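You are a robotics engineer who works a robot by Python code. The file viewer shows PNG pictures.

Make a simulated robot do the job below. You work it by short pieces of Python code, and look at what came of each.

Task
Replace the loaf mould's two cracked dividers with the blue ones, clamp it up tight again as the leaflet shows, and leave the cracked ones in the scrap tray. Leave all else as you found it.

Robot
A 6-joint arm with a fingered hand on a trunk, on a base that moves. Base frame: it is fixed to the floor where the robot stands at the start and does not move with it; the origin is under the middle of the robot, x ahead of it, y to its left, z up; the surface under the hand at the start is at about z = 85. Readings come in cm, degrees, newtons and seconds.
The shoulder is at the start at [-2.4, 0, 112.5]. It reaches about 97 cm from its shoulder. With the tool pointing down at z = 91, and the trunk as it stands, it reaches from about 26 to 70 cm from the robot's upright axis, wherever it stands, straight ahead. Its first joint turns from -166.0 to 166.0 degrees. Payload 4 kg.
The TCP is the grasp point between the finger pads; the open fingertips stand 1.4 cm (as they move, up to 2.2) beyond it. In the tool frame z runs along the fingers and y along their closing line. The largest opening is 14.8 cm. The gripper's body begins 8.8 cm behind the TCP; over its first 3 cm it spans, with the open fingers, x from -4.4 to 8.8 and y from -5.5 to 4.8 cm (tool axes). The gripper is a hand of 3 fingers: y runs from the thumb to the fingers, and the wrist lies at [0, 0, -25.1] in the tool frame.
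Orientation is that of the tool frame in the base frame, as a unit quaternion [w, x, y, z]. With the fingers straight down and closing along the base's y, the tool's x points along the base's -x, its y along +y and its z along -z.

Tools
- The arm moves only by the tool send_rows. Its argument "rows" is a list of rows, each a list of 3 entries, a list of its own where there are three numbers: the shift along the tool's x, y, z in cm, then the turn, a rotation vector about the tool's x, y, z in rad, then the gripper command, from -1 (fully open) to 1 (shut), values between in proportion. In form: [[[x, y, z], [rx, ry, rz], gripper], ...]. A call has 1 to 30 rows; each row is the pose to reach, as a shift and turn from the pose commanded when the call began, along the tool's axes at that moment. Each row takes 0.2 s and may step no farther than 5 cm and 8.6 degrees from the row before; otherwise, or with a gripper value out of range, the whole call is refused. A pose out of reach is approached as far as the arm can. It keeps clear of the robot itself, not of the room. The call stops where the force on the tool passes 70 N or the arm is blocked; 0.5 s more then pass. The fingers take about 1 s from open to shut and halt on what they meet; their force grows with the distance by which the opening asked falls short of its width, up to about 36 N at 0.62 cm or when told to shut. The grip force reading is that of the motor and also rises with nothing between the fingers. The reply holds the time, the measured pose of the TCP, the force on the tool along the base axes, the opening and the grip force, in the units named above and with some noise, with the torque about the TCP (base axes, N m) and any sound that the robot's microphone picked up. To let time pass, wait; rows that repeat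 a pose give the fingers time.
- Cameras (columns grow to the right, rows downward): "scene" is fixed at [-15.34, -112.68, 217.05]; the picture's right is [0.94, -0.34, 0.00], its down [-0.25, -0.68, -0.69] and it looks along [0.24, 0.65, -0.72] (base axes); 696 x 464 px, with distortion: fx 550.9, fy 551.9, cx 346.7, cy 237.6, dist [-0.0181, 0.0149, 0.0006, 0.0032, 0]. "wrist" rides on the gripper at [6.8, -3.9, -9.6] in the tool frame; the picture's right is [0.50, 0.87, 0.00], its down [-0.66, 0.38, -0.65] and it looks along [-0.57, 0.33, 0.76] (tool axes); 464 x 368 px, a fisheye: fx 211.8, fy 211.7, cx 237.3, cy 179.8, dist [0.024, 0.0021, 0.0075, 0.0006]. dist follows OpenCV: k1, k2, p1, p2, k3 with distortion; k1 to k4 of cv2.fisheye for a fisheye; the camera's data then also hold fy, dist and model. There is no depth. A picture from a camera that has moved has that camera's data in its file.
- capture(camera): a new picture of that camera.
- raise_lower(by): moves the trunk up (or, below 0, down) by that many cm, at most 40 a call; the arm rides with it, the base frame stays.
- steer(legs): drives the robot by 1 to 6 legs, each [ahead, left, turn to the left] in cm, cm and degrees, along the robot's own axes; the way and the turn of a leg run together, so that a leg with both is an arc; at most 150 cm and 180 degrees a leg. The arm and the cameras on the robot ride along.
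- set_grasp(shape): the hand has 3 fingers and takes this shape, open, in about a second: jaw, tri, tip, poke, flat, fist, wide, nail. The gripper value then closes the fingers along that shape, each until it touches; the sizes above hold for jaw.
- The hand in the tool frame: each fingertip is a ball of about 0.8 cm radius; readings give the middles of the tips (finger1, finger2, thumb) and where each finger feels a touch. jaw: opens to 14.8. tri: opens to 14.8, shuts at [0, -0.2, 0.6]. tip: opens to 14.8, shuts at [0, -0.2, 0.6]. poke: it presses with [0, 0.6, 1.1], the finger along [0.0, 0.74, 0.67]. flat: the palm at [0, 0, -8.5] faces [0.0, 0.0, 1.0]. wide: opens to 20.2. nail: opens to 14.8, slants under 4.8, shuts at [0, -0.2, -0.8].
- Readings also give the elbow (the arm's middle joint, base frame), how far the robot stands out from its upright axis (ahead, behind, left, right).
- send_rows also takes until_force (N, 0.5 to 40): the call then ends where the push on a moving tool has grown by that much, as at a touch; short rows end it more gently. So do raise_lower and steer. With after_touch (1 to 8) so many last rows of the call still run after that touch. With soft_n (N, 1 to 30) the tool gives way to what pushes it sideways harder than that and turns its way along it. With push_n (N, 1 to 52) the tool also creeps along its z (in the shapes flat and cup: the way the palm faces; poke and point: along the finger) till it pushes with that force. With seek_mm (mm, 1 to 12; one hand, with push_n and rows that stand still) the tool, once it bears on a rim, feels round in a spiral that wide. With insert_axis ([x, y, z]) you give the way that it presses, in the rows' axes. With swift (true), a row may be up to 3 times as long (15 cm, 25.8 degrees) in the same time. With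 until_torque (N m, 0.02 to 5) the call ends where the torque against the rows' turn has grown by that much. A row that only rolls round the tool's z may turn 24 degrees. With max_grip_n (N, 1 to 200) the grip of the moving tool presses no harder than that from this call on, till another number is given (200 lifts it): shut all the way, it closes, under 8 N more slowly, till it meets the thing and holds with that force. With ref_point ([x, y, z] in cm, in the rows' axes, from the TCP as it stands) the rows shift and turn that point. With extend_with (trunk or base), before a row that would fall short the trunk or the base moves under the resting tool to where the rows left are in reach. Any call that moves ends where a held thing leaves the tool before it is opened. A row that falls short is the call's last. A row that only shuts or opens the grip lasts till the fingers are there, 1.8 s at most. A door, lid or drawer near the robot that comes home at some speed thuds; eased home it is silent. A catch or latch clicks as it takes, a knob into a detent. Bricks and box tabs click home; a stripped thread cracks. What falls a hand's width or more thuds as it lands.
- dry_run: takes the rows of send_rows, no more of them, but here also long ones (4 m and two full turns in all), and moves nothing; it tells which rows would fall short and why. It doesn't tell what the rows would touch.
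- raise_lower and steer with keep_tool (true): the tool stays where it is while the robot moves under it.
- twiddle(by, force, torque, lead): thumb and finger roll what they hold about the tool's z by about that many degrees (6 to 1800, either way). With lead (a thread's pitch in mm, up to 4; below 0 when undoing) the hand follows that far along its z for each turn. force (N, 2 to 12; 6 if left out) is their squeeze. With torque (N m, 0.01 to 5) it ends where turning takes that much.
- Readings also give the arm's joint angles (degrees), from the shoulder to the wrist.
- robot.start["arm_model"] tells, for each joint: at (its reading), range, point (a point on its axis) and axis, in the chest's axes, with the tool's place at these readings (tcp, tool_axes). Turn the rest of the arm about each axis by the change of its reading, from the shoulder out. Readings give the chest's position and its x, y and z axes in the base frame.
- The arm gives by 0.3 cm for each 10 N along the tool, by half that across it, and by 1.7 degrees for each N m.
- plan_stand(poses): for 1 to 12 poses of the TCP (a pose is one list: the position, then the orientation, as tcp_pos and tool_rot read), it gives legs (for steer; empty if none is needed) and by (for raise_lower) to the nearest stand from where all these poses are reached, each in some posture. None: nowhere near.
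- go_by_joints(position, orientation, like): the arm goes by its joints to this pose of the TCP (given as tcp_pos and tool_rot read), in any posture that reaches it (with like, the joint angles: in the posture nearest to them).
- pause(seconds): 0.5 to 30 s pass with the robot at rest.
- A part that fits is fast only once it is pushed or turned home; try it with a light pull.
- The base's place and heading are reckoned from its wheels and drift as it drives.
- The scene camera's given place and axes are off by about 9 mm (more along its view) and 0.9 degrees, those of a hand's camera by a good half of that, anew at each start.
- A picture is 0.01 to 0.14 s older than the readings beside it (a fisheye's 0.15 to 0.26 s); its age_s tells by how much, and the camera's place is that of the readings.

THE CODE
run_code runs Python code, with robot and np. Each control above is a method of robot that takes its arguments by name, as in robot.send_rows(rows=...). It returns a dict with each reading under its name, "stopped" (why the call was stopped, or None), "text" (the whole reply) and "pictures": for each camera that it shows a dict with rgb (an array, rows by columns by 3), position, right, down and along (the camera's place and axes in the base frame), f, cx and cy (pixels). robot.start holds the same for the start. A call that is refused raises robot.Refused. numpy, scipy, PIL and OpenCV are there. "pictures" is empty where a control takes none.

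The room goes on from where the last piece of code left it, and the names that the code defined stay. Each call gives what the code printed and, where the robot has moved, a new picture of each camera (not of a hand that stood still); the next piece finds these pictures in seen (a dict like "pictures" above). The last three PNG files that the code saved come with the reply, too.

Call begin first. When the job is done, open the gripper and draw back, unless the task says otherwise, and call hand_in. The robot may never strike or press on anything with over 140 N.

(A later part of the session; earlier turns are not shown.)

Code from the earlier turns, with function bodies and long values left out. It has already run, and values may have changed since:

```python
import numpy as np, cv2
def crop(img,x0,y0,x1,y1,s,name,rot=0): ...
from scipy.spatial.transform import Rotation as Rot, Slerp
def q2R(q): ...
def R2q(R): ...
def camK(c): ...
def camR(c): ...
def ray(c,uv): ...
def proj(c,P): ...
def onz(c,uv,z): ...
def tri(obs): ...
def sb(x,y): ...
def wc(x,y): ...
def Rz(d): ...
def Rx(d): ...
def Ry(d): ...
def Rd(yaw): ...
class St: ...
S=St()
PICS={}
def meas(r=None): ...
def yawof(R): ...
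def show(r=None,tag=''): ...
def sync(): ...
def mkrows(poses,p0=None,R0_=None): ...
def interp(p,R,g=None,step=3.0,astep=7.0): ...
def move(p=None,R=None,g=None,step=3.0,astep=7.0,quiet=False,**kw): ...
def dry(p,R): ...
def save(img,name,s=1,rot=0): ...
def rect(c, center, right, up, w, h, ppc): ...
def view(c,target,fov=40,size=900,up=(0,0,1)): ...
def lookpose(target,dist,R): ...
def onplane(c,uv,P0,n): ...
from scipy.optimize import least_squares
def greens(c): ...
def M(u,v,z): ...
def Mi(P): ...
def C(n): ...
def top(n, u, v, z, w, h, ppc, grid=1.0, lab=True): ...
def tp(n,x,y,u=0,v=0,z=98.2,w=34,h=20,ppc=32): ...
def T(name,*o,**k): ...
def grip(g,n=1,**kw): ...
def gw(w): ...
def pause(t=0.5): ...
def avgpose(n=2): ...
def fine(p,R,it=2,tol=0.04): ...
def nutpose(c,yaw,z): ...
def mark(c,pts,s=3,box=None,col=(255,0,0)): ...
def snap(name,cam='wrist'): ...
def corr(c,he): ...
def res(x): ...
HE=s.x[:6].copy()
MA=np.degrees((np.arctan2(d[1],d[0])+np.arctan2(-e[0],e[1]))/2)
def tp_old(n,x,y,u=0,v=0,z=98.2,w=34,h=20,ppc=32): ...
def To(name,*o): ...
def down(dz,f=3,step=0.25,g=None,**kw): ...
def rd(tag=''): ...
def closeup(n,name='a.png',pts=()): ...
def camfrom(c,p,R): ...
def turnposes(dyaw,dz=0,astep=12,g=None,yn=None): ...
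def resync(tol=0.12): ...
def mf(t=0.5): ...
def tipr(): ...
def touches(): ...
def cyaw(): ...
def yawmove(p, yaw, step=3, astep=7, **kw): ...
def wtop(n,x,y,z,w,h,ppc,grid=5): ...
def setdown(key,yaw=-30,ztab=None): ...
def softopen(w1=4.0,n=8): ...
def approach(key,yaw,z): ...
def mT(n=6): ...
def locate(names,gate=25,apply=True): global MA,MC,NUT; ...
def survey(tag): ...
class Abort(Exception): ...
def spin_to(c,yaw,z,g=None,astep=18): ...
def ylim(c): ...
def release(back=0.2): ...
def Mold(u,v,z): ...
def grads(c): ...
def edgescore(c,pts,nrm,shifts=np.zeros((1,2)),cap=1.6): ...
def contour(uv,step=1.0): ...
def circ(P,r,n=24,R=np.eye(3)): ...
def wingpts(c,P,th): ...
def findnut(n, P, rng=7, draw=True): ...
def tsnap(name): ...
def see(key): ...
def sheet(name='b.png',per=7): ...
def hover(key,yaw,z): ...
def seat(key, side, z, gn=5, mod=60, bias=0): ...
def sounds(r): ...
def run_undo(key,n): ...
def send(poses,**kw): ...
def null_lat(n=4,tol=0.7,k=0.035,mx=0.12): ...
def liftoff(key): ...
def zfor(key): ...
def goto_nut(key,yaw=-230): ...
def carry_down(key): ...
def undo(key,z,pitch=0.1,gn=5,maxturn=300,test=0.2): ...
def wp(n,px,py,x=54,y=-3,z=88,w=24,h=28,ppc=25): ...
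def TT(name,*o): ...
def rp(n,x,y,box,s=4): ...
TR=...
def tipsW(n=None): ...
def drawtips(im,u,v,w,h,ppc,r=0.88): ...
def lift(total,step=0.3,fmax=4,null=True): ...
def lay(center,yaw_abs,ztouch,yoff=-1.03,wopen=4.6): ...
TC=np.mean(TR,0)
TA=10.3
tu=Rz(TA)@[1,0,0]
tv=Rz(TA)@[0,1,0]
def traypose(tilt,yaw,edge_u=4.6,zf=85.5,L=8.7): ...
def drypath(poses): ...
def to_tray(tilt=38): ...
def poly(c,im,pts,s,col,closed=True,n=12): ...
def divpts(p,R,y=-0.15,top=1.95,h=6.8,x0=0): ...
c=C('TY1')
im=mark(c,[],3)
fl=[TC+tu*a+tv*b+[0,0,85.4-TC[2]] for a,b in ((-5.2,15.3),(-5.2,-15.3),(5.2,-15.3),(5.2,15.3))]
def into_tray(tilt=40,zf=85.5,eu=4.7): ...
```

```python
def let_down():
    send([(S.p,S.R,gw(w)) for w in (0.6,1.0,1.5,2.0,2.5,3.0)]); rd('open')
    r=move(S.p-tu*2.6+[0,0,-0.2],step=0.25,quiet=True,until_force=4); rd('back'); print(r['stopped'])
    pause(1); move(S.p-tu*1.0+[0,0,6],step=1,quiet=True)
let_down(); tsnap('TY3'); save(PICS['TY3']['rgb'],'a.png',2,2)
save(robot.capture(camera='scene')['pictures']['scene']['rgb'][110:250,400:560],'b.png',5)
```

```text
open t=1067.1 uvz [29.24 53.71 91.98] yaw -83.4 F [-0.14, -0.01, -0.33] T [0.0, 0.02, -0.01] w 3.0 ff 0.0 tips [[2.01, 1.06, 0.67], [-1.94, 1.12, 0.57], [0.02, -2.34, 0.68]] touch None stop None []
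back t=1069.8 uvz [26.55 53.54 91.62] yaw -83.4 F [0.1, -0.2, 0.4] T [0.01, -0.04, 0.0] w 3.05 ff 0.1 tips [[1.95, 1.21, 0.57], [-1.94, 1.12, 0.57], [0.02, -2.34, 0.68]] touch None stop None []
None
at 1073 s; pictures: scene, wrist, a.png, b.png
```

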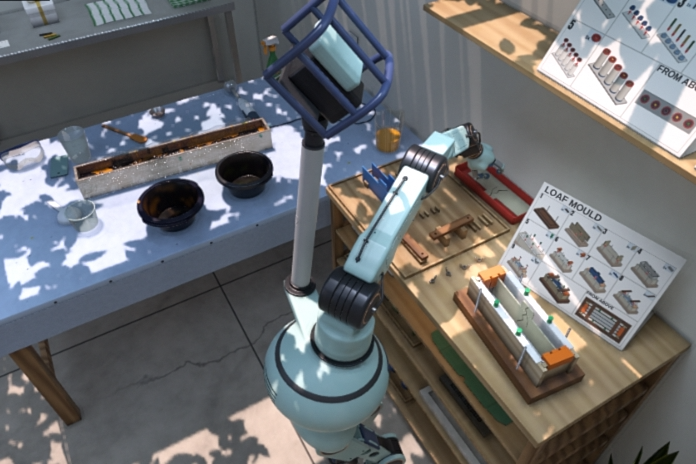

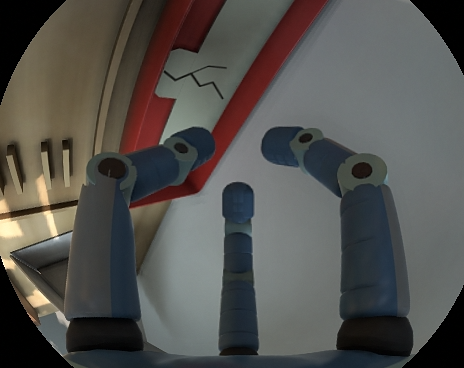

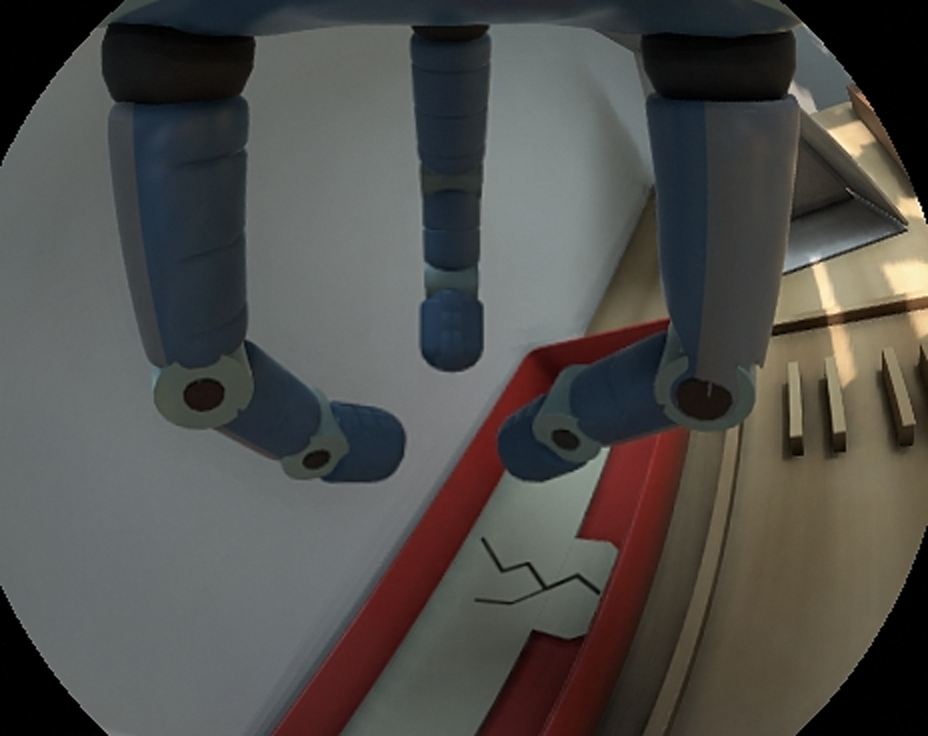

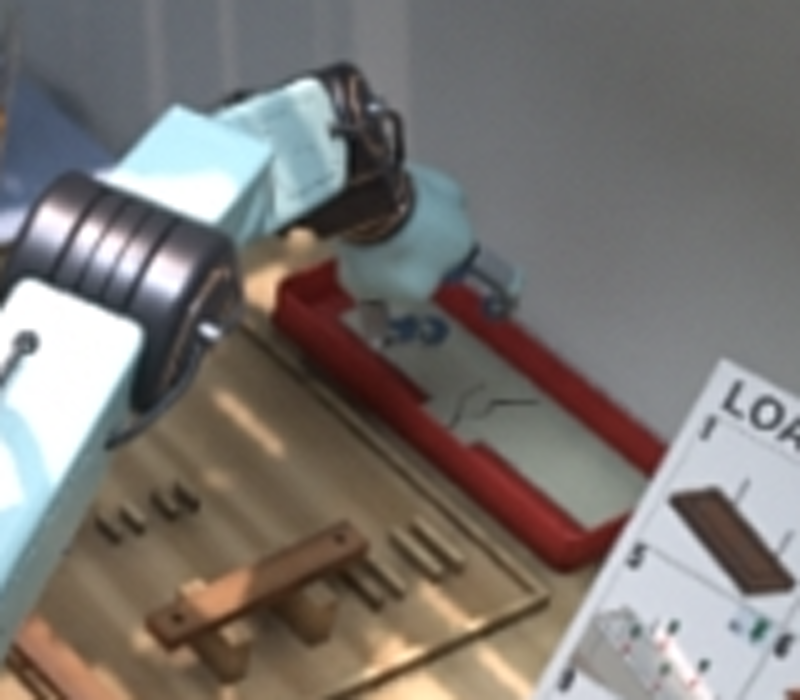

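```python
def from_tray():
    move([68,7,104],step=2,quiet=True); move([57,-8,108],Rd(TA-90),step=2,astep=5,quiet=True)
from_tray(); grip(gw(2.2),max_grip_n=8)
yawmove(M(1.6,0,105),-90); move(M(1.6,0,101.2),step=1,quiet=True); resync(0.08); move(M(1.6,0,101.2),Rd(MA-90),quiet=True); tsnap('DV5')
r=down(S.p[2]-98.05,3,0.15); rd('down'); print(r['stopped'])
assert meas()[0][2]<98.5
grip(1.0,max_grip_n=8); pause(1.0); rd('grip')
print(null_lat()); grip(1.0,max_grip_n=12); rd(); tsnap('DV6')
lift(3.0,0.75,fmax=3); lift(7.5,1.5,fmax=3); tsnap('DV7'); rd()
```

```text
down t=1088.6 uvz [ 1.66  0.04 97.82] yaw -90.0 F [-0.3, 0.1, 0.2] T [-0.04, 0.01, 0.01] w 2.12 ff 0.0 tips [[1.67, 0.99, 0.58], [-1.72, 1.08, 0.62], [0.05, -1.98, 0.57]] touch None stop None []
None
grip t=1090.7 uvz [ 1.65  0.03 97.81] yaw -90.0 F [0.0, 0.04, 0.06] T [0.05, 0.0, 0.0] w 0.25 ff 7.9 tips [[0.61, 0.54, 0.6], [-0.65, 0.36, 0.43], [-0.01, -1.06, 0.58]] touch [[0.31, 0.09, 0.52], [-0.24, 0.22, 0.51], [0.04, -0.44, 0.64]] stop None []
[-0.45  0.04  0.36]
 t=1091.6 uvz [ 1.64  0.03 97.81] yaw -90.0 F [-0.12, 0.32, -0.38] T [0.0, -0.02, 0.02] w 0.12 ff 11.6 tips [[0.61, 0.54, 0.6], [-0.65, 0.36, 0.43], [0.05, -0.9, 0.58]] touch [[0.29, 0.17, 0.66], None, [0.01, -0.42, 0.66]] stop None []
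0.8 [ 0.11  0.25 -0.44] [-0.03, 0.01, 0.02] 0.13 [0.75 0.74 0.9 ]
1.5 [ 0.15 -0.05 -0.81] [0.0, 0.0, -0.03] 0.13 [0.75 0.74 0.9 ]
2.2 [-0.45 -0.19 -0.88] [0.02, 0.0, -0.01] 0.13 [0.67 0.74 0.9 ]
3.0 [-0.13 -0.44 -0.78] [-0.02, 0.01, 0.02] 0.13 [0.67 0.74 0.9 ]
1.5 [-0.27 -0.29 -0.9 ] [0.0, -0.01, 0.02] 0.13 [0.67 0.74 0.9 ]
3.0 [-0.12 -0.12 -0.82] [-0.04, 0.0, 0.0] 0.13 [0.67 0.74 0.9 ]
4.5 [-0.29  0.3  -0.75] [0.0, -0.01, 0.02] 0.13 [0.67 0.74 0.9 ]
6.0 [-0.11 -0.2  -0.56] [-0.04, -0.02, 0.01] 0.13 [0.67 0.74 0.9 ]
7.5 [-0.11  0.1  -1.  ] [0.02, -0.03, -0.05] 0.13 [0.67 0.74 0.9 ]
 t=1102.5 uvz [  1.71   0.22 108.43] yaw -90.0 F [-0.02, -0.12, -0.68] T [0.0, -0.01, -0.03] w 0.13 ff 12.2 tips [[0.5, 0.45, 0.59], [-0.65, 0.36, 0.43], [0.05, -0.9, 0.58]] touch [None, None, [0.01, -0.32, 0.62]] stop None []
at 1103 s; pictures: scene, wrist
```

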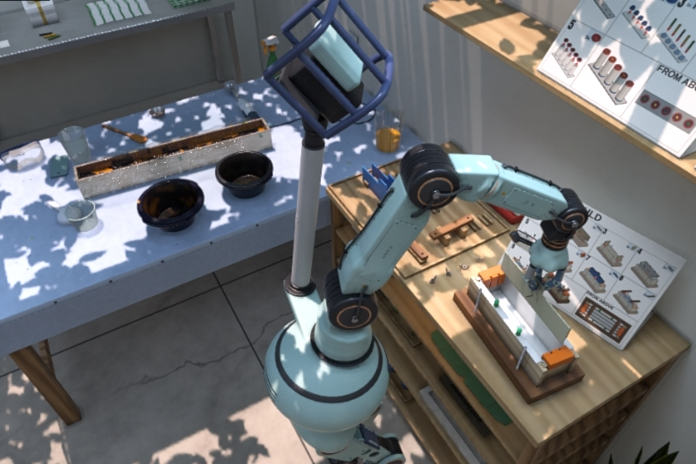

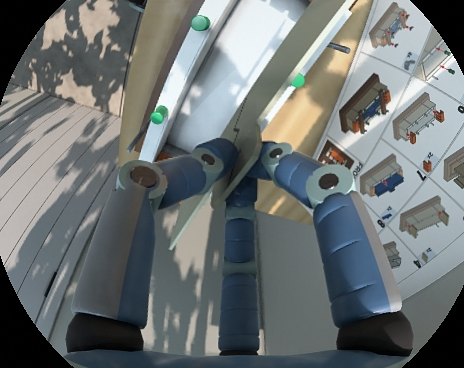

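```python
def to_tray(tilt=38):
    move([S.p[0],S.p[1],110.5],step=1,quiet=True)
    move([57,-8,110.5],Rd(TA-90),step=2.2,astep=4,quiet=True)
    p,R=traypose(tilt,-90,edge_u=3.6)
    move([68,7,104],R,step=1.5,astep=3,quiet=True)
    r=move(p+[0,0,8],R,step=1.3,quiet=True); rd()
to_tray(); tsnap('TY4')
def divpts2(p,R,roll=0,y=-0.15,top=1.65,h=6.8):
    return [p+R@(np.array([x,y,0.6])+Rx(roll)@np.array([0,0,z-0.6])) for x,z in ((13.35,top),(-13.35,top),(-13.35,top+h),(13.35,top+h))]
c=C('TY4'); im=mark(c,[],3)
poly(c,im,TR,3,(0,255,0),n=40)
for roll,col in ((0,(0,255,255)),(5,(255,255,0)),(10,(255,0,255))): poly(c,im,divpts2(S.p,S.R,roll),3,col,n=50)
save(im[:800,200:1200],'a.png',1,2)
```

```text
t=1113.8 uvz [ 28.08  53.51 100.57] yaw -83.0 F [0.2, 0.1, -0.9] T [0.01, 0.01, 0.0] w 0.13 ff 11.6 tips [[0.5, 0.45, 0.59], [-0.65, 0.36, 0.43], [0.05, -0.9, 0.58]] touch [None, None, [0.02, -0.45, 0.61]] stop None []
at 1114 s; pictures: scene, wrist, a.png
```

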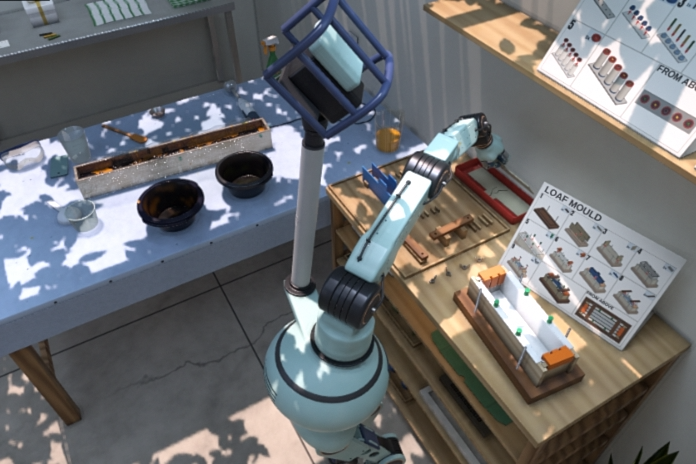

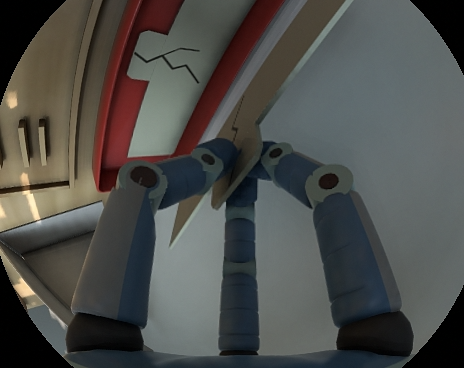

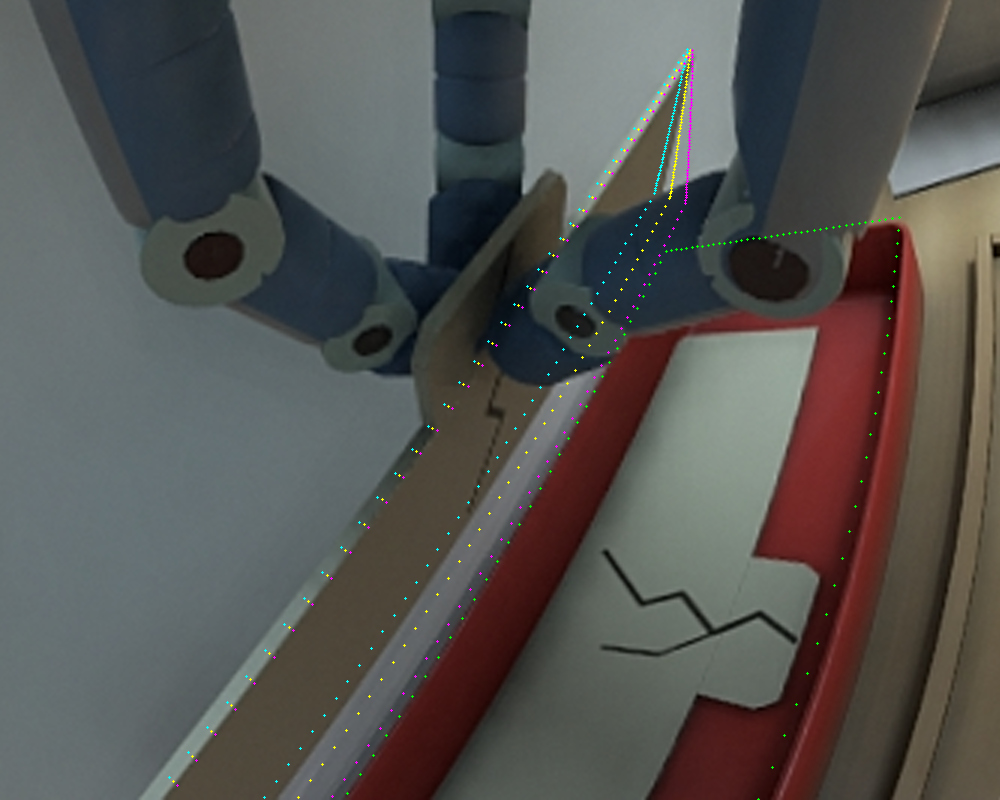

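```python
into_tray(zf=85.7,eu=4.75)
let_down(); tsnap('TY5')
move([74,9,102],step=1.5,quiet=True); tsnap('TY6'); save(np.hstack([PICS['TY6']['rgb'],PICS['TY5']['rgb']]),'a.png',1.7,2)
```

```text
t=1117.2 uvz [29.26 53.81 94.4 ] yaw -83.1 F [-0.8, -0.9, -1.1] T [0.03, -0.01, -0.03] w 0.13 ff 12.0 tips [[0.5, 0.45, 0.59], [-0.65, 0.36, 0.43], [0.05, -0.9, 0.58]] touch [None, None, [-0.06, -0.43, 0.63]] stop None []
stopped in row 22: the force on the tool changed by as much as was asked; the commanded pose now lies on the row's line, as far along as the tool got
touch t=1122.7 uvz [29.09 53.7  92.06] yaw -82.9 F [0.03, 0.08, -0.01] T [0.01, -0.04, -0.05] w 0.12 ff 12.4 tips [[0.5, 0.45, 0.59], [-0.65, 0.36, 0.43], [0.05, -0.9, 0.58]] touch [None, None, [0.03, -0.39, 0.6]] stop None []
open t=1125.5 uvz [29.08 53.7  92.06] yaw -83.1 F [-0.19, 0.0, -0.23] T [-0.04, -0.01, -0.02] w 2.91 ff 0.1 tips [[1.96, 1.1, 0.56], [-2.04, 1.04, 0.66], [0.03, -2.4, 0.69]] touch None stop None []
back t=1128.1 uvz [26.7  53.61 91.85] yaw -83.0 F [-0.7, -0.4, -0.2] T [-0.02, -0.04, 0.0] w 2.91 ff 0.0 tips [[1.96, 1.1, 0.56], [-2.04, 1.04, 0.66], [0.03, -2.37, 0.71]] touch None stop None []
None
at 1134 s; pictures: scene, wrist, a.png
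```

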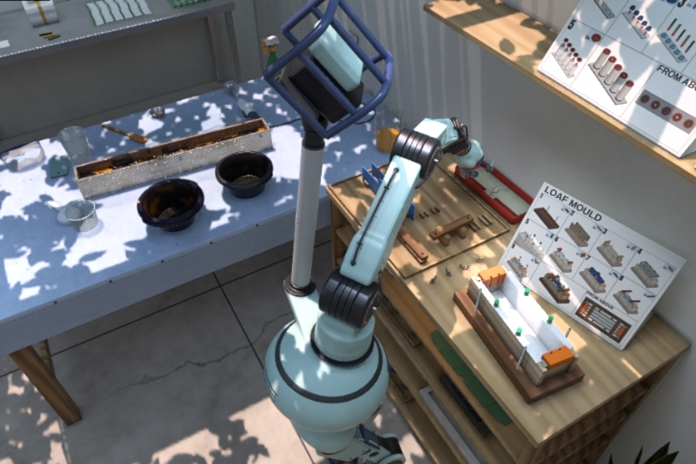

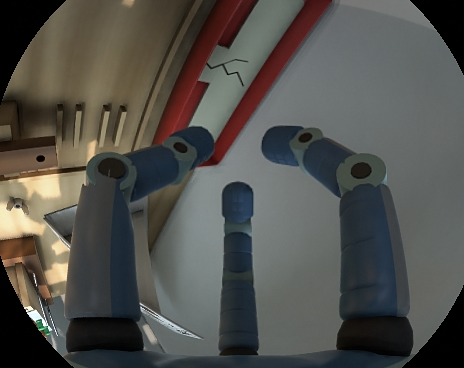

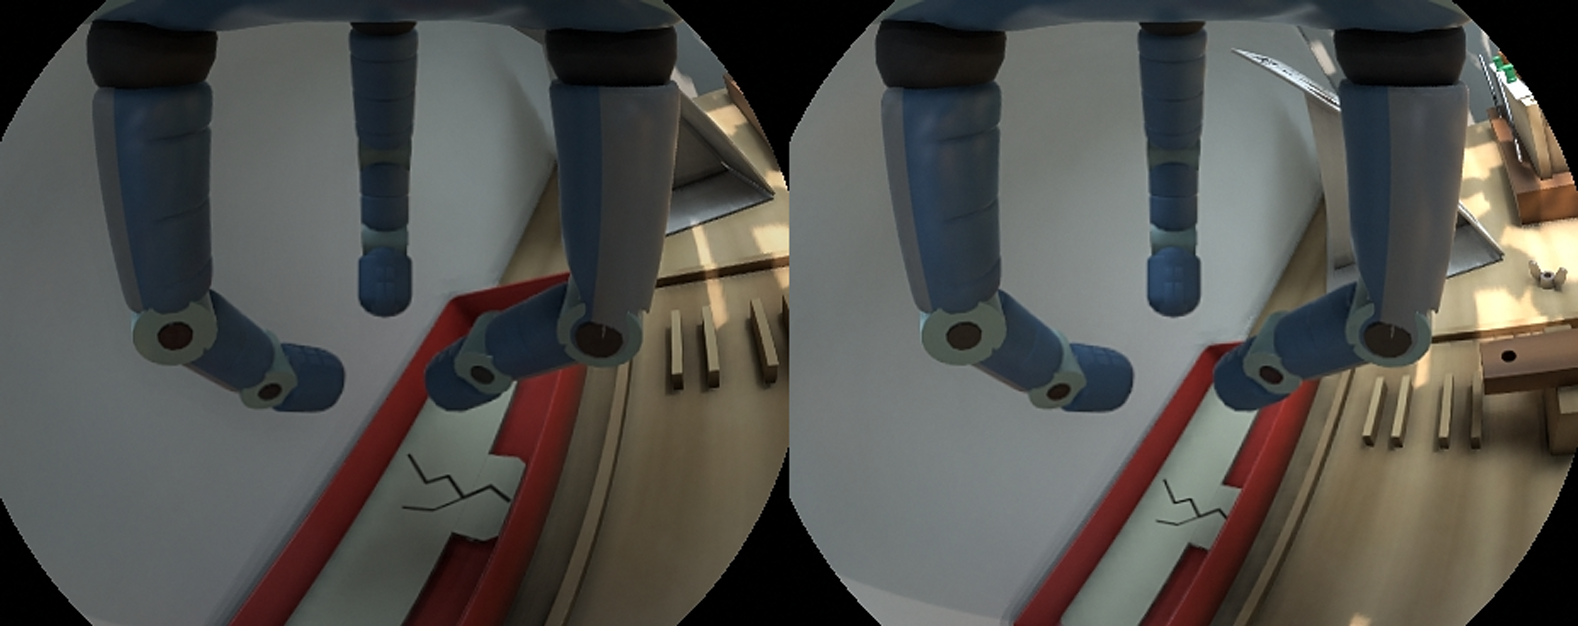

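```python
from_tray()
nm=survey('S3'); locate(nm,12)
yawmove(M(0,-9,102.5),-120); tsnap('K1')
yawmove(M(0,-17,102.5),-120); tsnap('K2')
yawmove(M(0,0,104),-30); yawmove(M(0,9,102.5),60); tsnap('K3')
yawmove(M(0,17,102.5),60); tsnap('K4')
save(np.vstack([np.hstack([top(n,0,-13.3,97.55,5,9,70,grid=0.5,lab=False) for n in ('K1','K2')]+[top(n,0,13.3,97.55,5,9,70,grid=0.5,lab=False) for n in ('K3','K4')])]),'a.png')
save(np.hstack([PICS['K3']['rgb'][:250,110:370],PICS['K1']['rgb'][:250,110:370]]),'b.png',3,2)
```

```text
mould [ 57.78 -43.84   3.42] shift [-0.04 -0.03 -0.  ] n 12 rms 0.64
at 1162 s; pictures: scene, wrist, a.png, b.png
```

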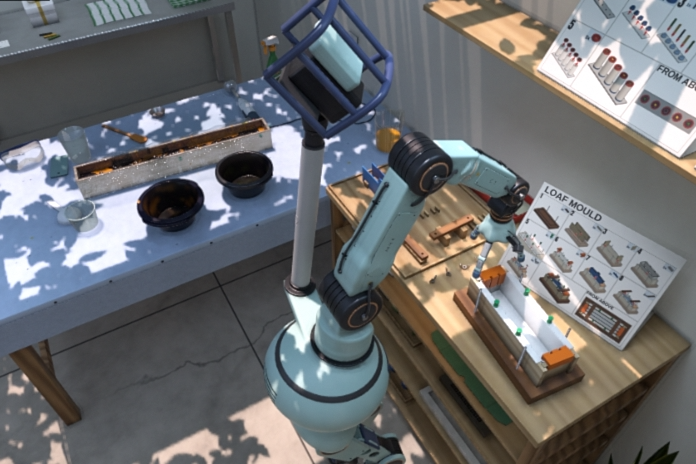

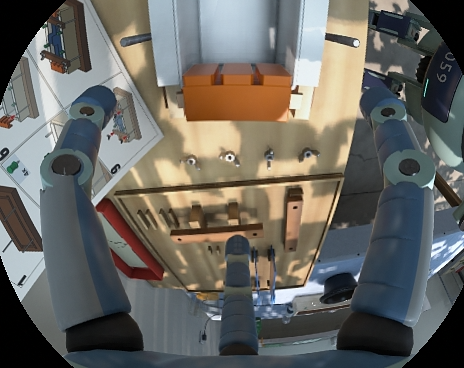

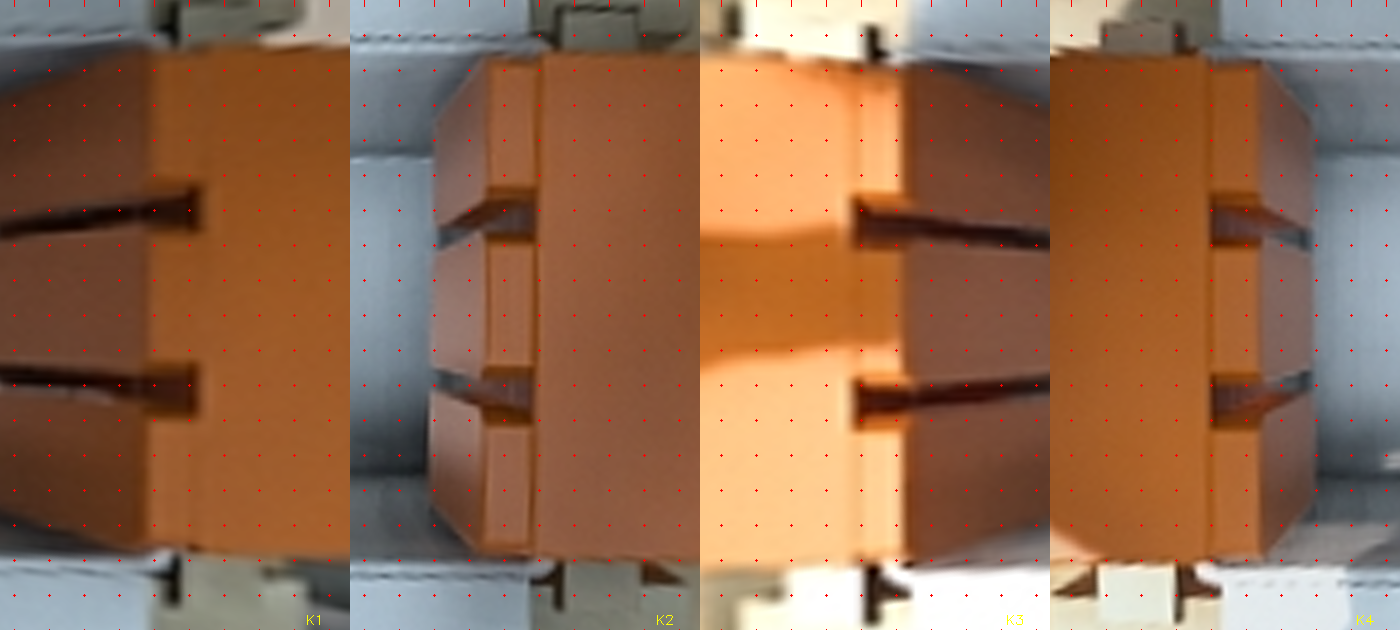

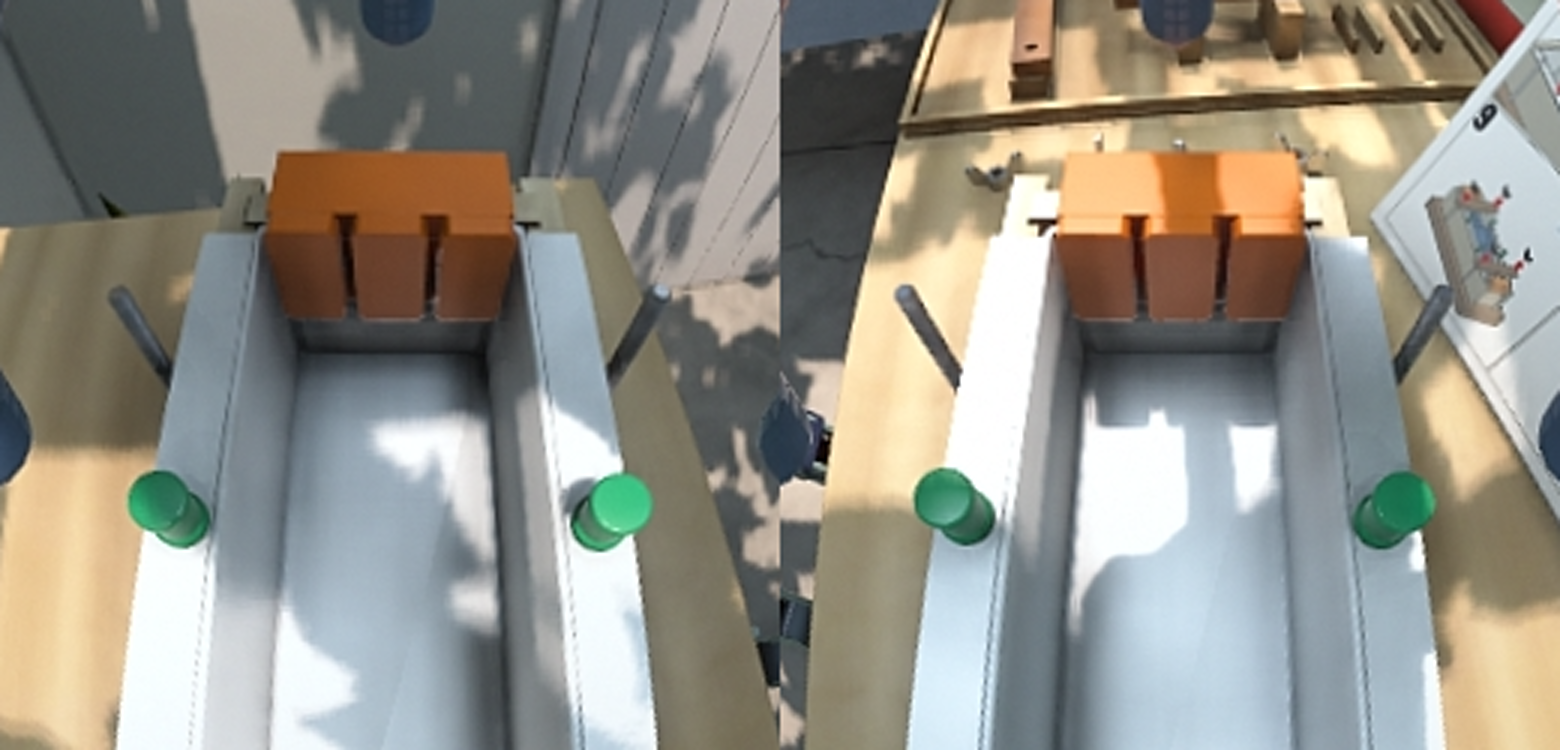

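```python
SLOT={'far':((1.365,13.53),(1.47,-13.53)),'near':((-1.24,13.53),(-1.12,-13.53))}
BA=9.9; bu=Rz(BA)@[1,0,0]; bv=Rz(BA)@[0,1,0]
BLUE={'near':np.array([44.36,20.47,92.72]),'far':np.array([48.3,21.15,92.75])}
move(S.p+[0,0,4],quiet=True)
yawmove([48,0,106],BA-MA-30); yawmove([44,20.5,101],BA-MA-30); tsnap('BU0')
grip(gw(2.4)); yawmove(BLUE['near']+bu*0.3+[0,0,6.0],BA-MA-90); tsnap('BU1')
OUT=np.array([(13.35,0),(2.5,0),(2.5,-2.2),(2.15,-2.6),(-2.15,-2.6),(-2.5,-2.2),(-2.5,0),(-13.35,0),(-13.35,6.8),(13.35,6.8)])
def plate(P,R,side=0): return [np.array(P)+R@np.array([x,side*0.15,z]) for x,z in OUT]
ims=[]
for n in ('BU0','BU1'):
    c=C(n); im=mark(c,[],3)
    for k in BLUE: poly(c,im,plate(BLUE[k],Rd(BA-90),-1),3,(255,255,0),n=14)
    ims.append(im[:800,200:1200][::-1,::-1])
save(ims[0],'a.png'); save(ims[1],'b.png')
```

```text
at 1174 s; pictures: scene, wrist, a.png, b.png
```

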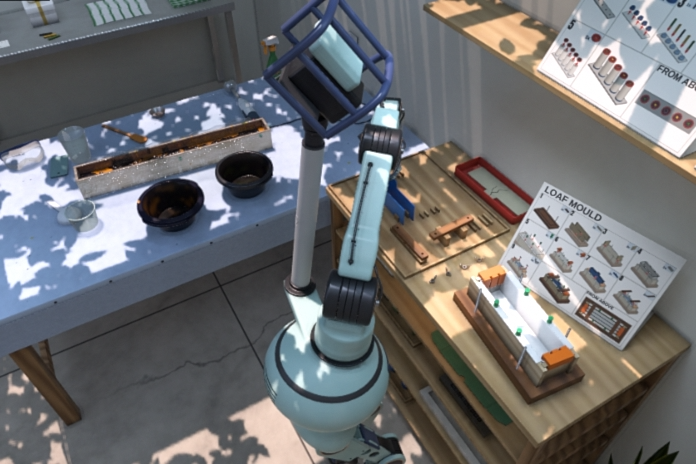

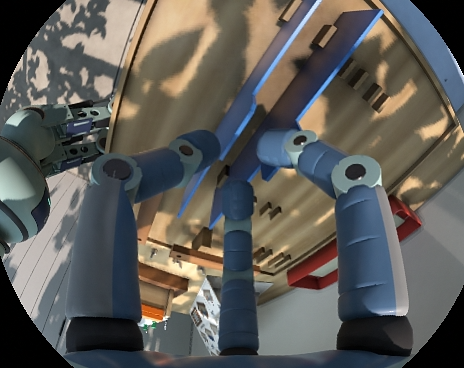

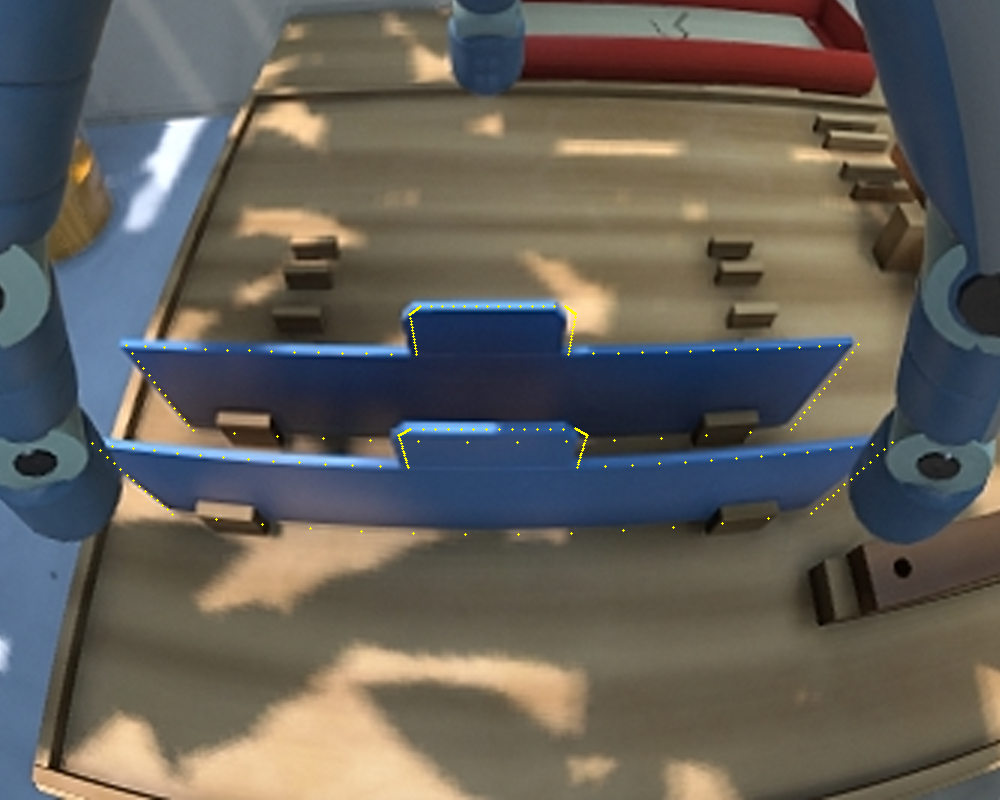

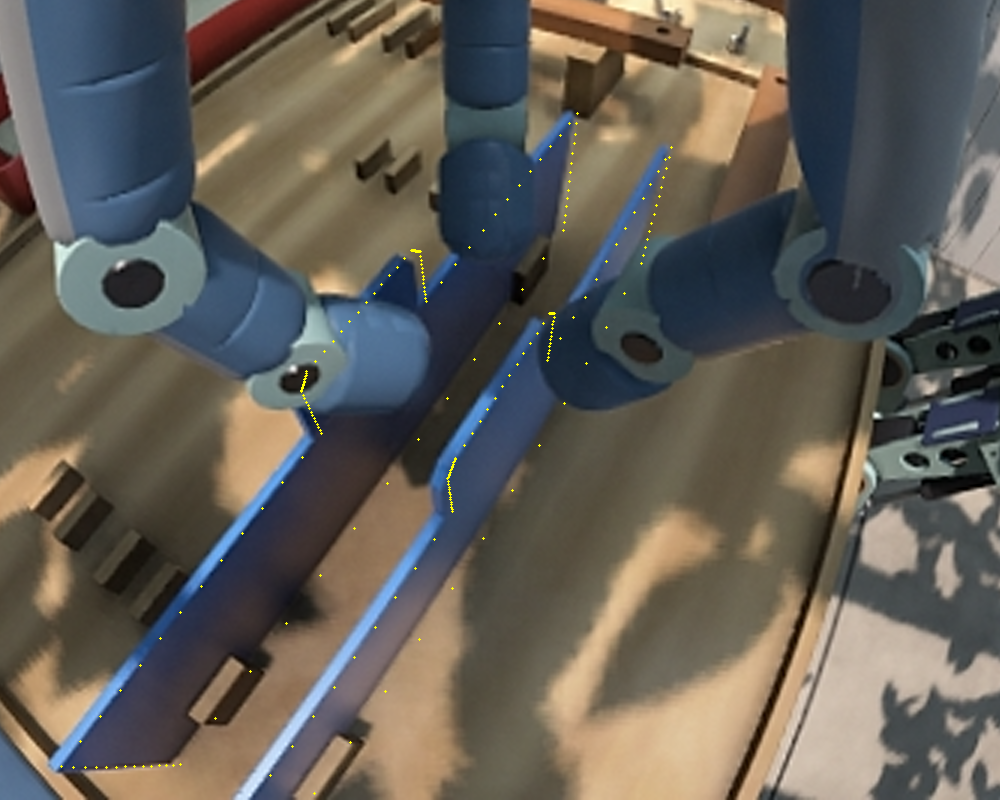

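```python
def outline(sh):
    L,H,tw,th=sh
    return np.array([(L,0),(tw,0),(tw,-th+0.4),(tw-0.35,-th),(-tw+0.35,-th),(-tw,-th+0.4),(-tw,0),(-L,0),(-L,H),(L,H)])
SH=np.array([13.35,6.8,2.45,2.6]); NS=[22,5,0,8,0,5,22,12,44,12]; TH=0.15
def plate_samples(sh):
    O=outline(sh); pts=[];nr=[];tg=[];ids=[]
    for i,n in enumerate(NS):
        a,b=O[i],O[(i+1)%10]; t=(b-a)/np.linalg.norm(b-a)
        for s_ in (np.arange(n)+.5)/max(n,1):
            q=a+(b-a)*s_; pts.append([q[0],0,q[1]]); tg.append([t[0],0,t[1]]); nr.append([-t[1],0,t[0]]); ids.append(i)
    return np.array(pts),np.array(tg),np.array(nr),np.array(ids)
def plate_sil(c,P,R,sh):
    pts,tg,nr,ids=plate_samples(sh); W=P+pts@R.T
    u0=proj(c,W); t=proj(c,W+0.05*tg@R.T)-u0; t/=np.linalg.norm(t,axis=1)[:,None]; n=np.c_[t[:,1],-t[:,0]]
    o=proj(c,W+0.05*nr@R.T)-u0; n*=np.sign((n*o).sum(1))[:,None]
    a=proj(c,W+TH*R[:,1]); b=proj(c,W-TH*R[:,1]); k=((a-b)*n).sum(1)>0
    return np.where(k[:,None],a,b),n,ids
def blueness(c):
    im=cv2.GaussianBlur(c['rgb'].astype(np.float32),(0,0),0.5); return (im[...,2]-im[...,0])/(im[...,2]+im[...,0]+30)
def fitplate(cams,P,R,sh=None,fitshape=False,masks=None,prior=(0.5,0.06),verbose=True,minstep=0.1,rngs=(5,3.5,2.5,2)):
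    sh=SH.copy() if sh is None else sh.copy(); x=np.zeros(6+(4 if fitshape else 0)); B=[blueness(c) for c in cams]
    def pose(x): return P+R@x[:3],R@Rot.from_rotvec(x[3:6]).as_matrix(),(sh+x[6:] if fitshape else sh)
    for rng in rngs:
        tg=[]
        for j,(c,b) in enumerate(zip(cams,B)):
            uv,n,ids=plate_sil(c,*pose(x)); d=np.arange(-rng-1.5,rng+1.51,0.25)
            Q=(uv[:,None]+d[None,:,None]*n[:,None]).astype(np.float32)
            v=cv2.remap(b,Q[...,0],Q[...,1],cv2.INTER_LINEAR); g=v[:,:-12]-v[:,12:]; g2=(v[:,4:-8]-v[:,8:-4]); sc=g+g2; i=np.argmax(sc,1); ar=np.arange(len(uv))
            ok=(g[ar,i]>minstep)&(i>0)&(i<sc.shape[1]-1)&(uv[:,0]>5)&(uv[:,0]<458)&(uv[:,1]>4)&(uv[:,1]<360)&(v[ar,i+12]<0.2)
            if masks is not None and masks[j] is not None: ok&=~masks[j][np.clip(uv[:,1],0,367).astype(int),np.clip(uv[:,0],0,463).astype(int)]
            tg.append((uv+n*d[6:-6][i][:,None],n,ok))
        def r_(x):
            o=[((plate_sil(c,*pose(x))[0]-t)*n).sum(1)[ok] for c,(t,n,ok) in zip(cams,tg)]
            return np.r_[np.concatenate(o),x[:3]/prior[0]*0.4,x[3:6]/prior[1]*0.4,x[6:]/0.3*0.4]
        s_=least_squares(r_,x,loss='cauchy',f_scale=0.5); x=s_.x
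    sd=np.sqrt(np.diag(np.linalg.inv(s_.jac.T@s_.jac)))*0.5
    if verbose: print('fit d',x[:3],'deg',np.degrees(x[3:6]),'shape',pose(x)[2],'n',[int(t[2].sum()) for t in tg],'med %.2f'%np.median(np.abs(s_.fun)),'sd',sd[:3],np.degrees(sd[3:6]))
    return pose(x)+(tg,)
def drawfit(c,P,R,sh,tg=None,s=3,box=(66,0,400,267)):
    im=mark(c,[],s); uv,n,ids=plate_sil(c,P,R,sh)
    for q in (uv+.5)*s: cv2.circle(im,(int(q[0]),int(q[1])),1,(255,255,0),-1)
    if tg is not None:
        for q in (tg[0][tg[2]]+.5)*s: cv2.circle(im,(int(q[0]),int(q[1])),1,(255,0,0),-1)
    return np.ascontiguousarray(im[box[1]*s:box[3]*s,box[0]*s:box[2]*s][::-1,::-1])
cams=[C('BU0'),C('BU1'),C('G4'),C('G5'),C('G3')]
FIT={}
for k in BLUE:
    FIT[k]=fitplate(cams,BLUE[k]+bv*0.15,Rd(BA-90),fitshape=True); print(k,FIT[k][0],yawof(FIT[k][1]))
P,R,sh,tg=FIT['near']
save(drawfit(cams[0],P,R,sh,tg[0]),'a.png'); save(drawfit(cams[1],P,R,sh,tg[1]),'b.png')
```

```text
fit d [ 0.03 -0.04 -0.43] deg [-1.54 -0.17  0.18] shape [13.22  6.76  2.51  2.72] n [106, 75, 96, 121, 77] med 0.52 sd [0.02 0.01 0.05] [0.12 0.2  0.05]
near [44.29 20.64 93.15] -80.28354420875961
fit d [ 0.09  0.04 -0.06] deg [-2.81 -0.29  0.25] shape [13.38  7.13  2.45  2.61] n [104, 87, 66, 71, 108] med 0.29 sd [0.01 0.01 0.03] [0.18 0.12 0.05]
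far [48.3  21.39 92.81] -80.36146313313431
at 1174 s; pictures: a.png, b.png
```

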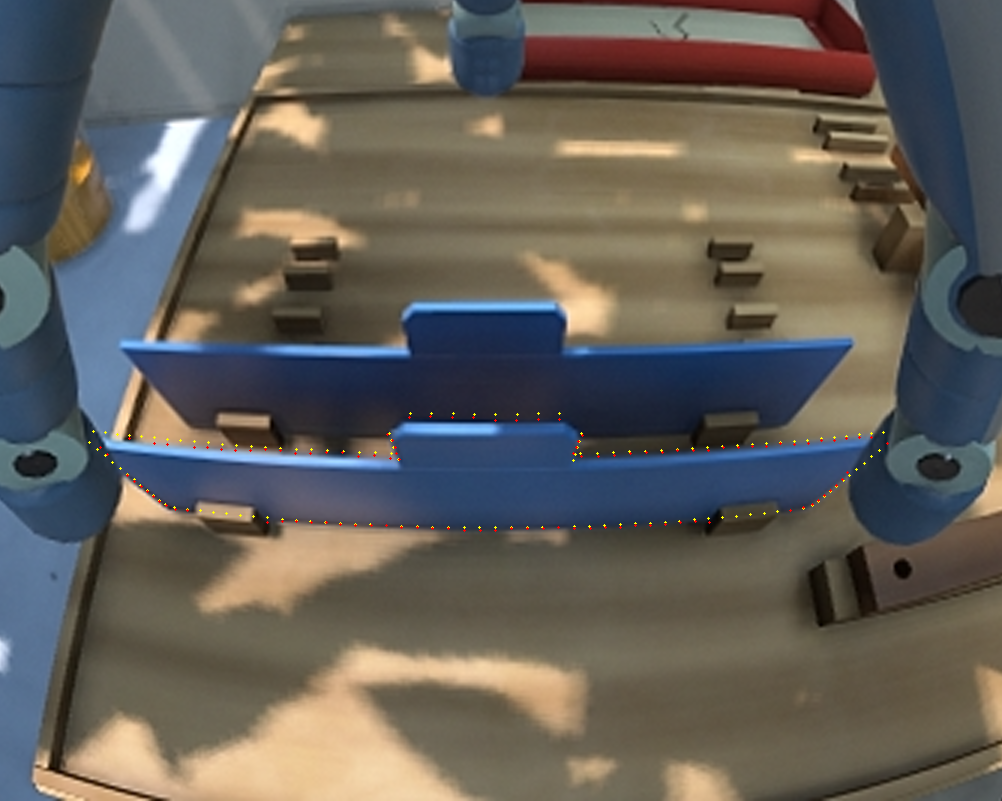

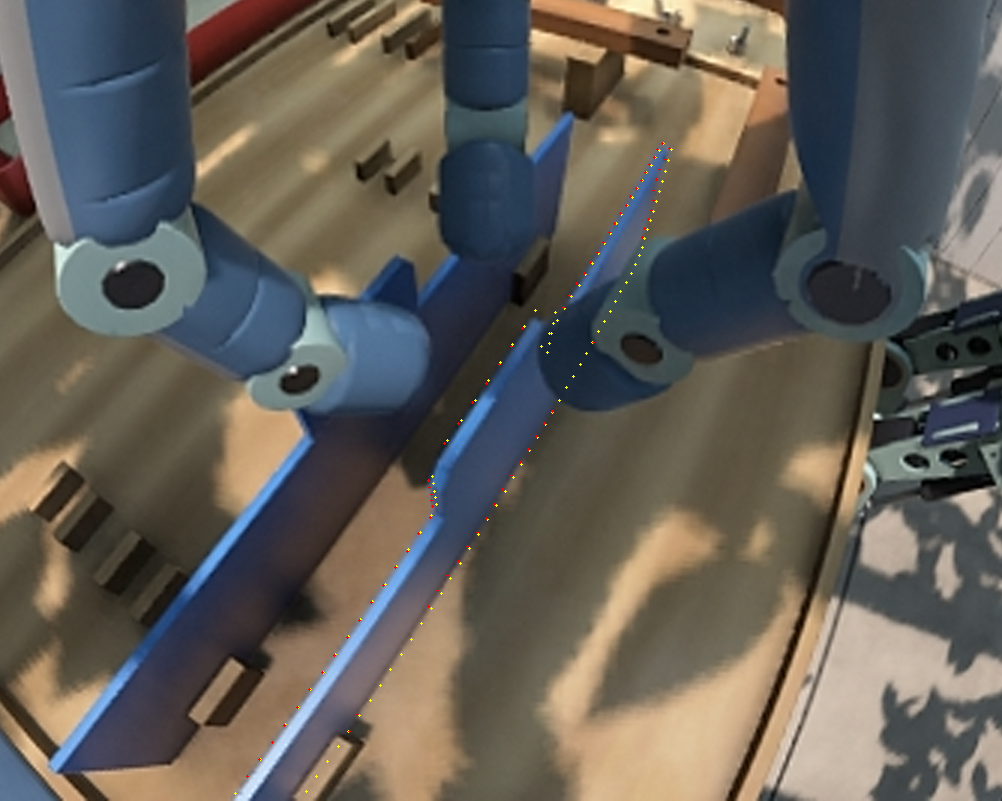

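```python
BA=9.7; bu=Rz(BA)@[1,0,0]; bv=Rz(BA)@[0,1,0]
BLUE={'near':np.array([44.3,20.65,92.75]),'far':np.array([48.25,21.35,92.78])}
def pickblue(k,dz=2.05):
    p=BLUE[k]+bu*0.22; move(p+[0,0,5.0],Rd(BA-90),g=gw(2.4),quiet=True); resync(0.08); move(p+[0,0,4.6],Rd(BA-90),quiet=True)
    r=down(4.6-dz,3,0.15); print(r['stopped'],meas()[0]-BLUE[k])
    assert meas()[0][2]<BLUE[k][2]+dz+0.35
    grip(1.0,max_grip_n=8); pause(1.0); rd('grip'); print(null_lat()); grip(1.0,max_grip_n=14); pause(); rd()
    lift(3.0,0.75,fmax=3); move(S.p+[0,0,9],step=1.2,quiet=True); tsnap('HB_'+k); rd()
pickblue('near')
```

```text
None [0.33 0.05 2.04]
grip t=1181.7 uvz [-9.27 65.21 94.77] yaw -83.8 F [-0.4, -0.09, -0.35] T [-0.03, 0.03, 0.01] w 0.19 ff 8.5 tips [[0.7, 0.32, 0.63], [-0.65, 0.34, 0.49], [0.02, -0.97, 0.62]] touch [[0.29, 0.14, 0.59], None, [-0.02, -0.45, 0.6]] stop None []
[-0.02  0.16 -0.12]
 t=1183.3 uvz [-9.27 65.21 94.77] yaw -83.8 F [0.35, 0.3, -0.07] T [0.01, 0.01, 0.01] w 0.25 ff 14.1 tips [[0.66, 0.44, 0.55], [-0.65, 0.34, 0.49], [0.02, -0.97, 0.62]] touch [[0.36, 0.0, 0.56], None, [0.02, -0.5, 0.5]] stop None []
0.8 [-0.35 -0.56  0.04] [-0.03, 0.01, 0.02] 0.25 [0.79 0.73 0.97]
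1.5 [ 0.13  0.19 -0.75] [-0.02, -0.04, -0.03] 0.25 [0.79 0.73 0.97]
2.2 [ 0.04  0.04 -0.63] [0.05, 0.0, 0.01] 0.25 [0.69 0.73 0.97]
3.0 [ 0.11 -0.01 -0.79] [0.0, -0.03, 0.03] 0.25 [0.69 0.73 0.97]
 t=1190.1 uvz [ -9.34  65.16 106.78] yaw -83.6 F [0.45, -0.24, -0.69] T [-0.07, 0.0, -0.01] w 0.25 ff 13.9 tips [[0.59, 0.36, 0.57], [-0.47, 0.39, 0.51], [0.02, -0.97, 0.62]] touch [[0.26, 0.04, 0.6], None, [-0.02, -0.57, 0.63]] stop None []
at 1190 s; pictures: scene, wrist
```

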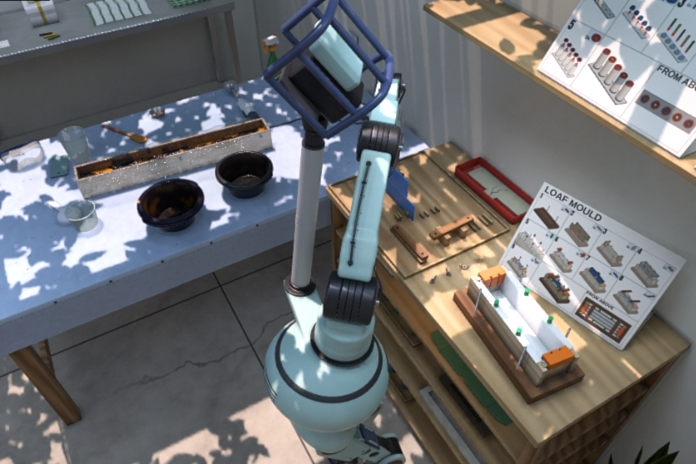

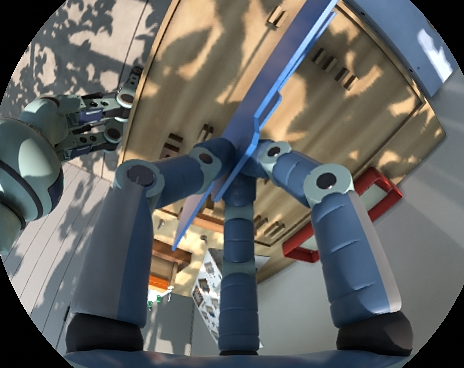

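```python
def slotline(k):
    a,b=[M(u,v,97.55) for u,v in SLOT[k]]; d=a-b; return (a+b)/2,np.degrees(np.arctan2(d[1],d[0]))-90
def over_slot(k,z=108.3):
    c,a=slotline(k); R=Rd(a-90); p=c-R@[0,-0.2,0]; p[2]=110.5
    move([50,5,110.5],step=2.2,quiet=True); tsnap('HBa')
    move([55,-20,110.5],R,step=2.2,quiet=True); tsnap('HBb')
    move(p,R,step=2.2,quiet=True); p[2]=z; move(p,R,step=1,quiet=True); resync(0.08); move(p,R,quiet=True); tsnap('HBc'); rd()
over_slot('far')
def toolcam(n): return corr(camfrom(PICS[n],[0,0,0],np.eye(3)),HE)
def edgepts(c,uv,n,rng):
    im=cv2.GaussianBlur(c['rgb'].astype(np.float32),(0,0),0.4); Y=im@np.array([0.3,0.59,0.11],np.float32)
    d=np.arange(-rng-1,rng+1.01,0.125); Q=(uv[:,None]+d[None,:,None]*n[:,None]).astype(np.float32)
    v=cv2.remap(Y,Q[...,0],Q[...,1],cv2.INTER_CUBIC); g=np.abs(v[:,:-8]-v[:,8:]); i=np.argmax(g,1); ar=np.arange(len(uv))
    return d[4:-4][i],g[ar,i],(i>0)&(i<g.shape[1]-1)
def plate_img(c,P,R,sh=SH,s=5):
    im=mark(c,[],s)
    for side,col in ((-1,(255,255,0)),(1,(255,0,0))):
        poly(c,im,[P+R@np.array([x,side*TH,z]) for x,z in outline(sh)],s,col,n=25)
    return im
PH=np.array([0,-0.2,2.05]); RH=np.eye(3)
c=toolcam('HBc'); im=plate_img(c,PH,RH)
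save(im[0:260*5,150*5:390*5],'a.png',1,2)
```

```text
t=1201.4 uvz [  1.63  -0.05 108.33] yaw -90.0 F [-0.05, 0.55, -0.81] T [-0.03, -0.01, -0.01] w 0.23 ff 14.3 tips [[0.59, 0.36, 0.57], [-0.47, 0.39, 0.51], [0.02, -0.97, 0.62]] touch [[0.29, -0.04, 0.57], None, [0.04, -0.54, 0.61]] stop None []
at 1201 s; pictures: scene, wrist, a.png
```

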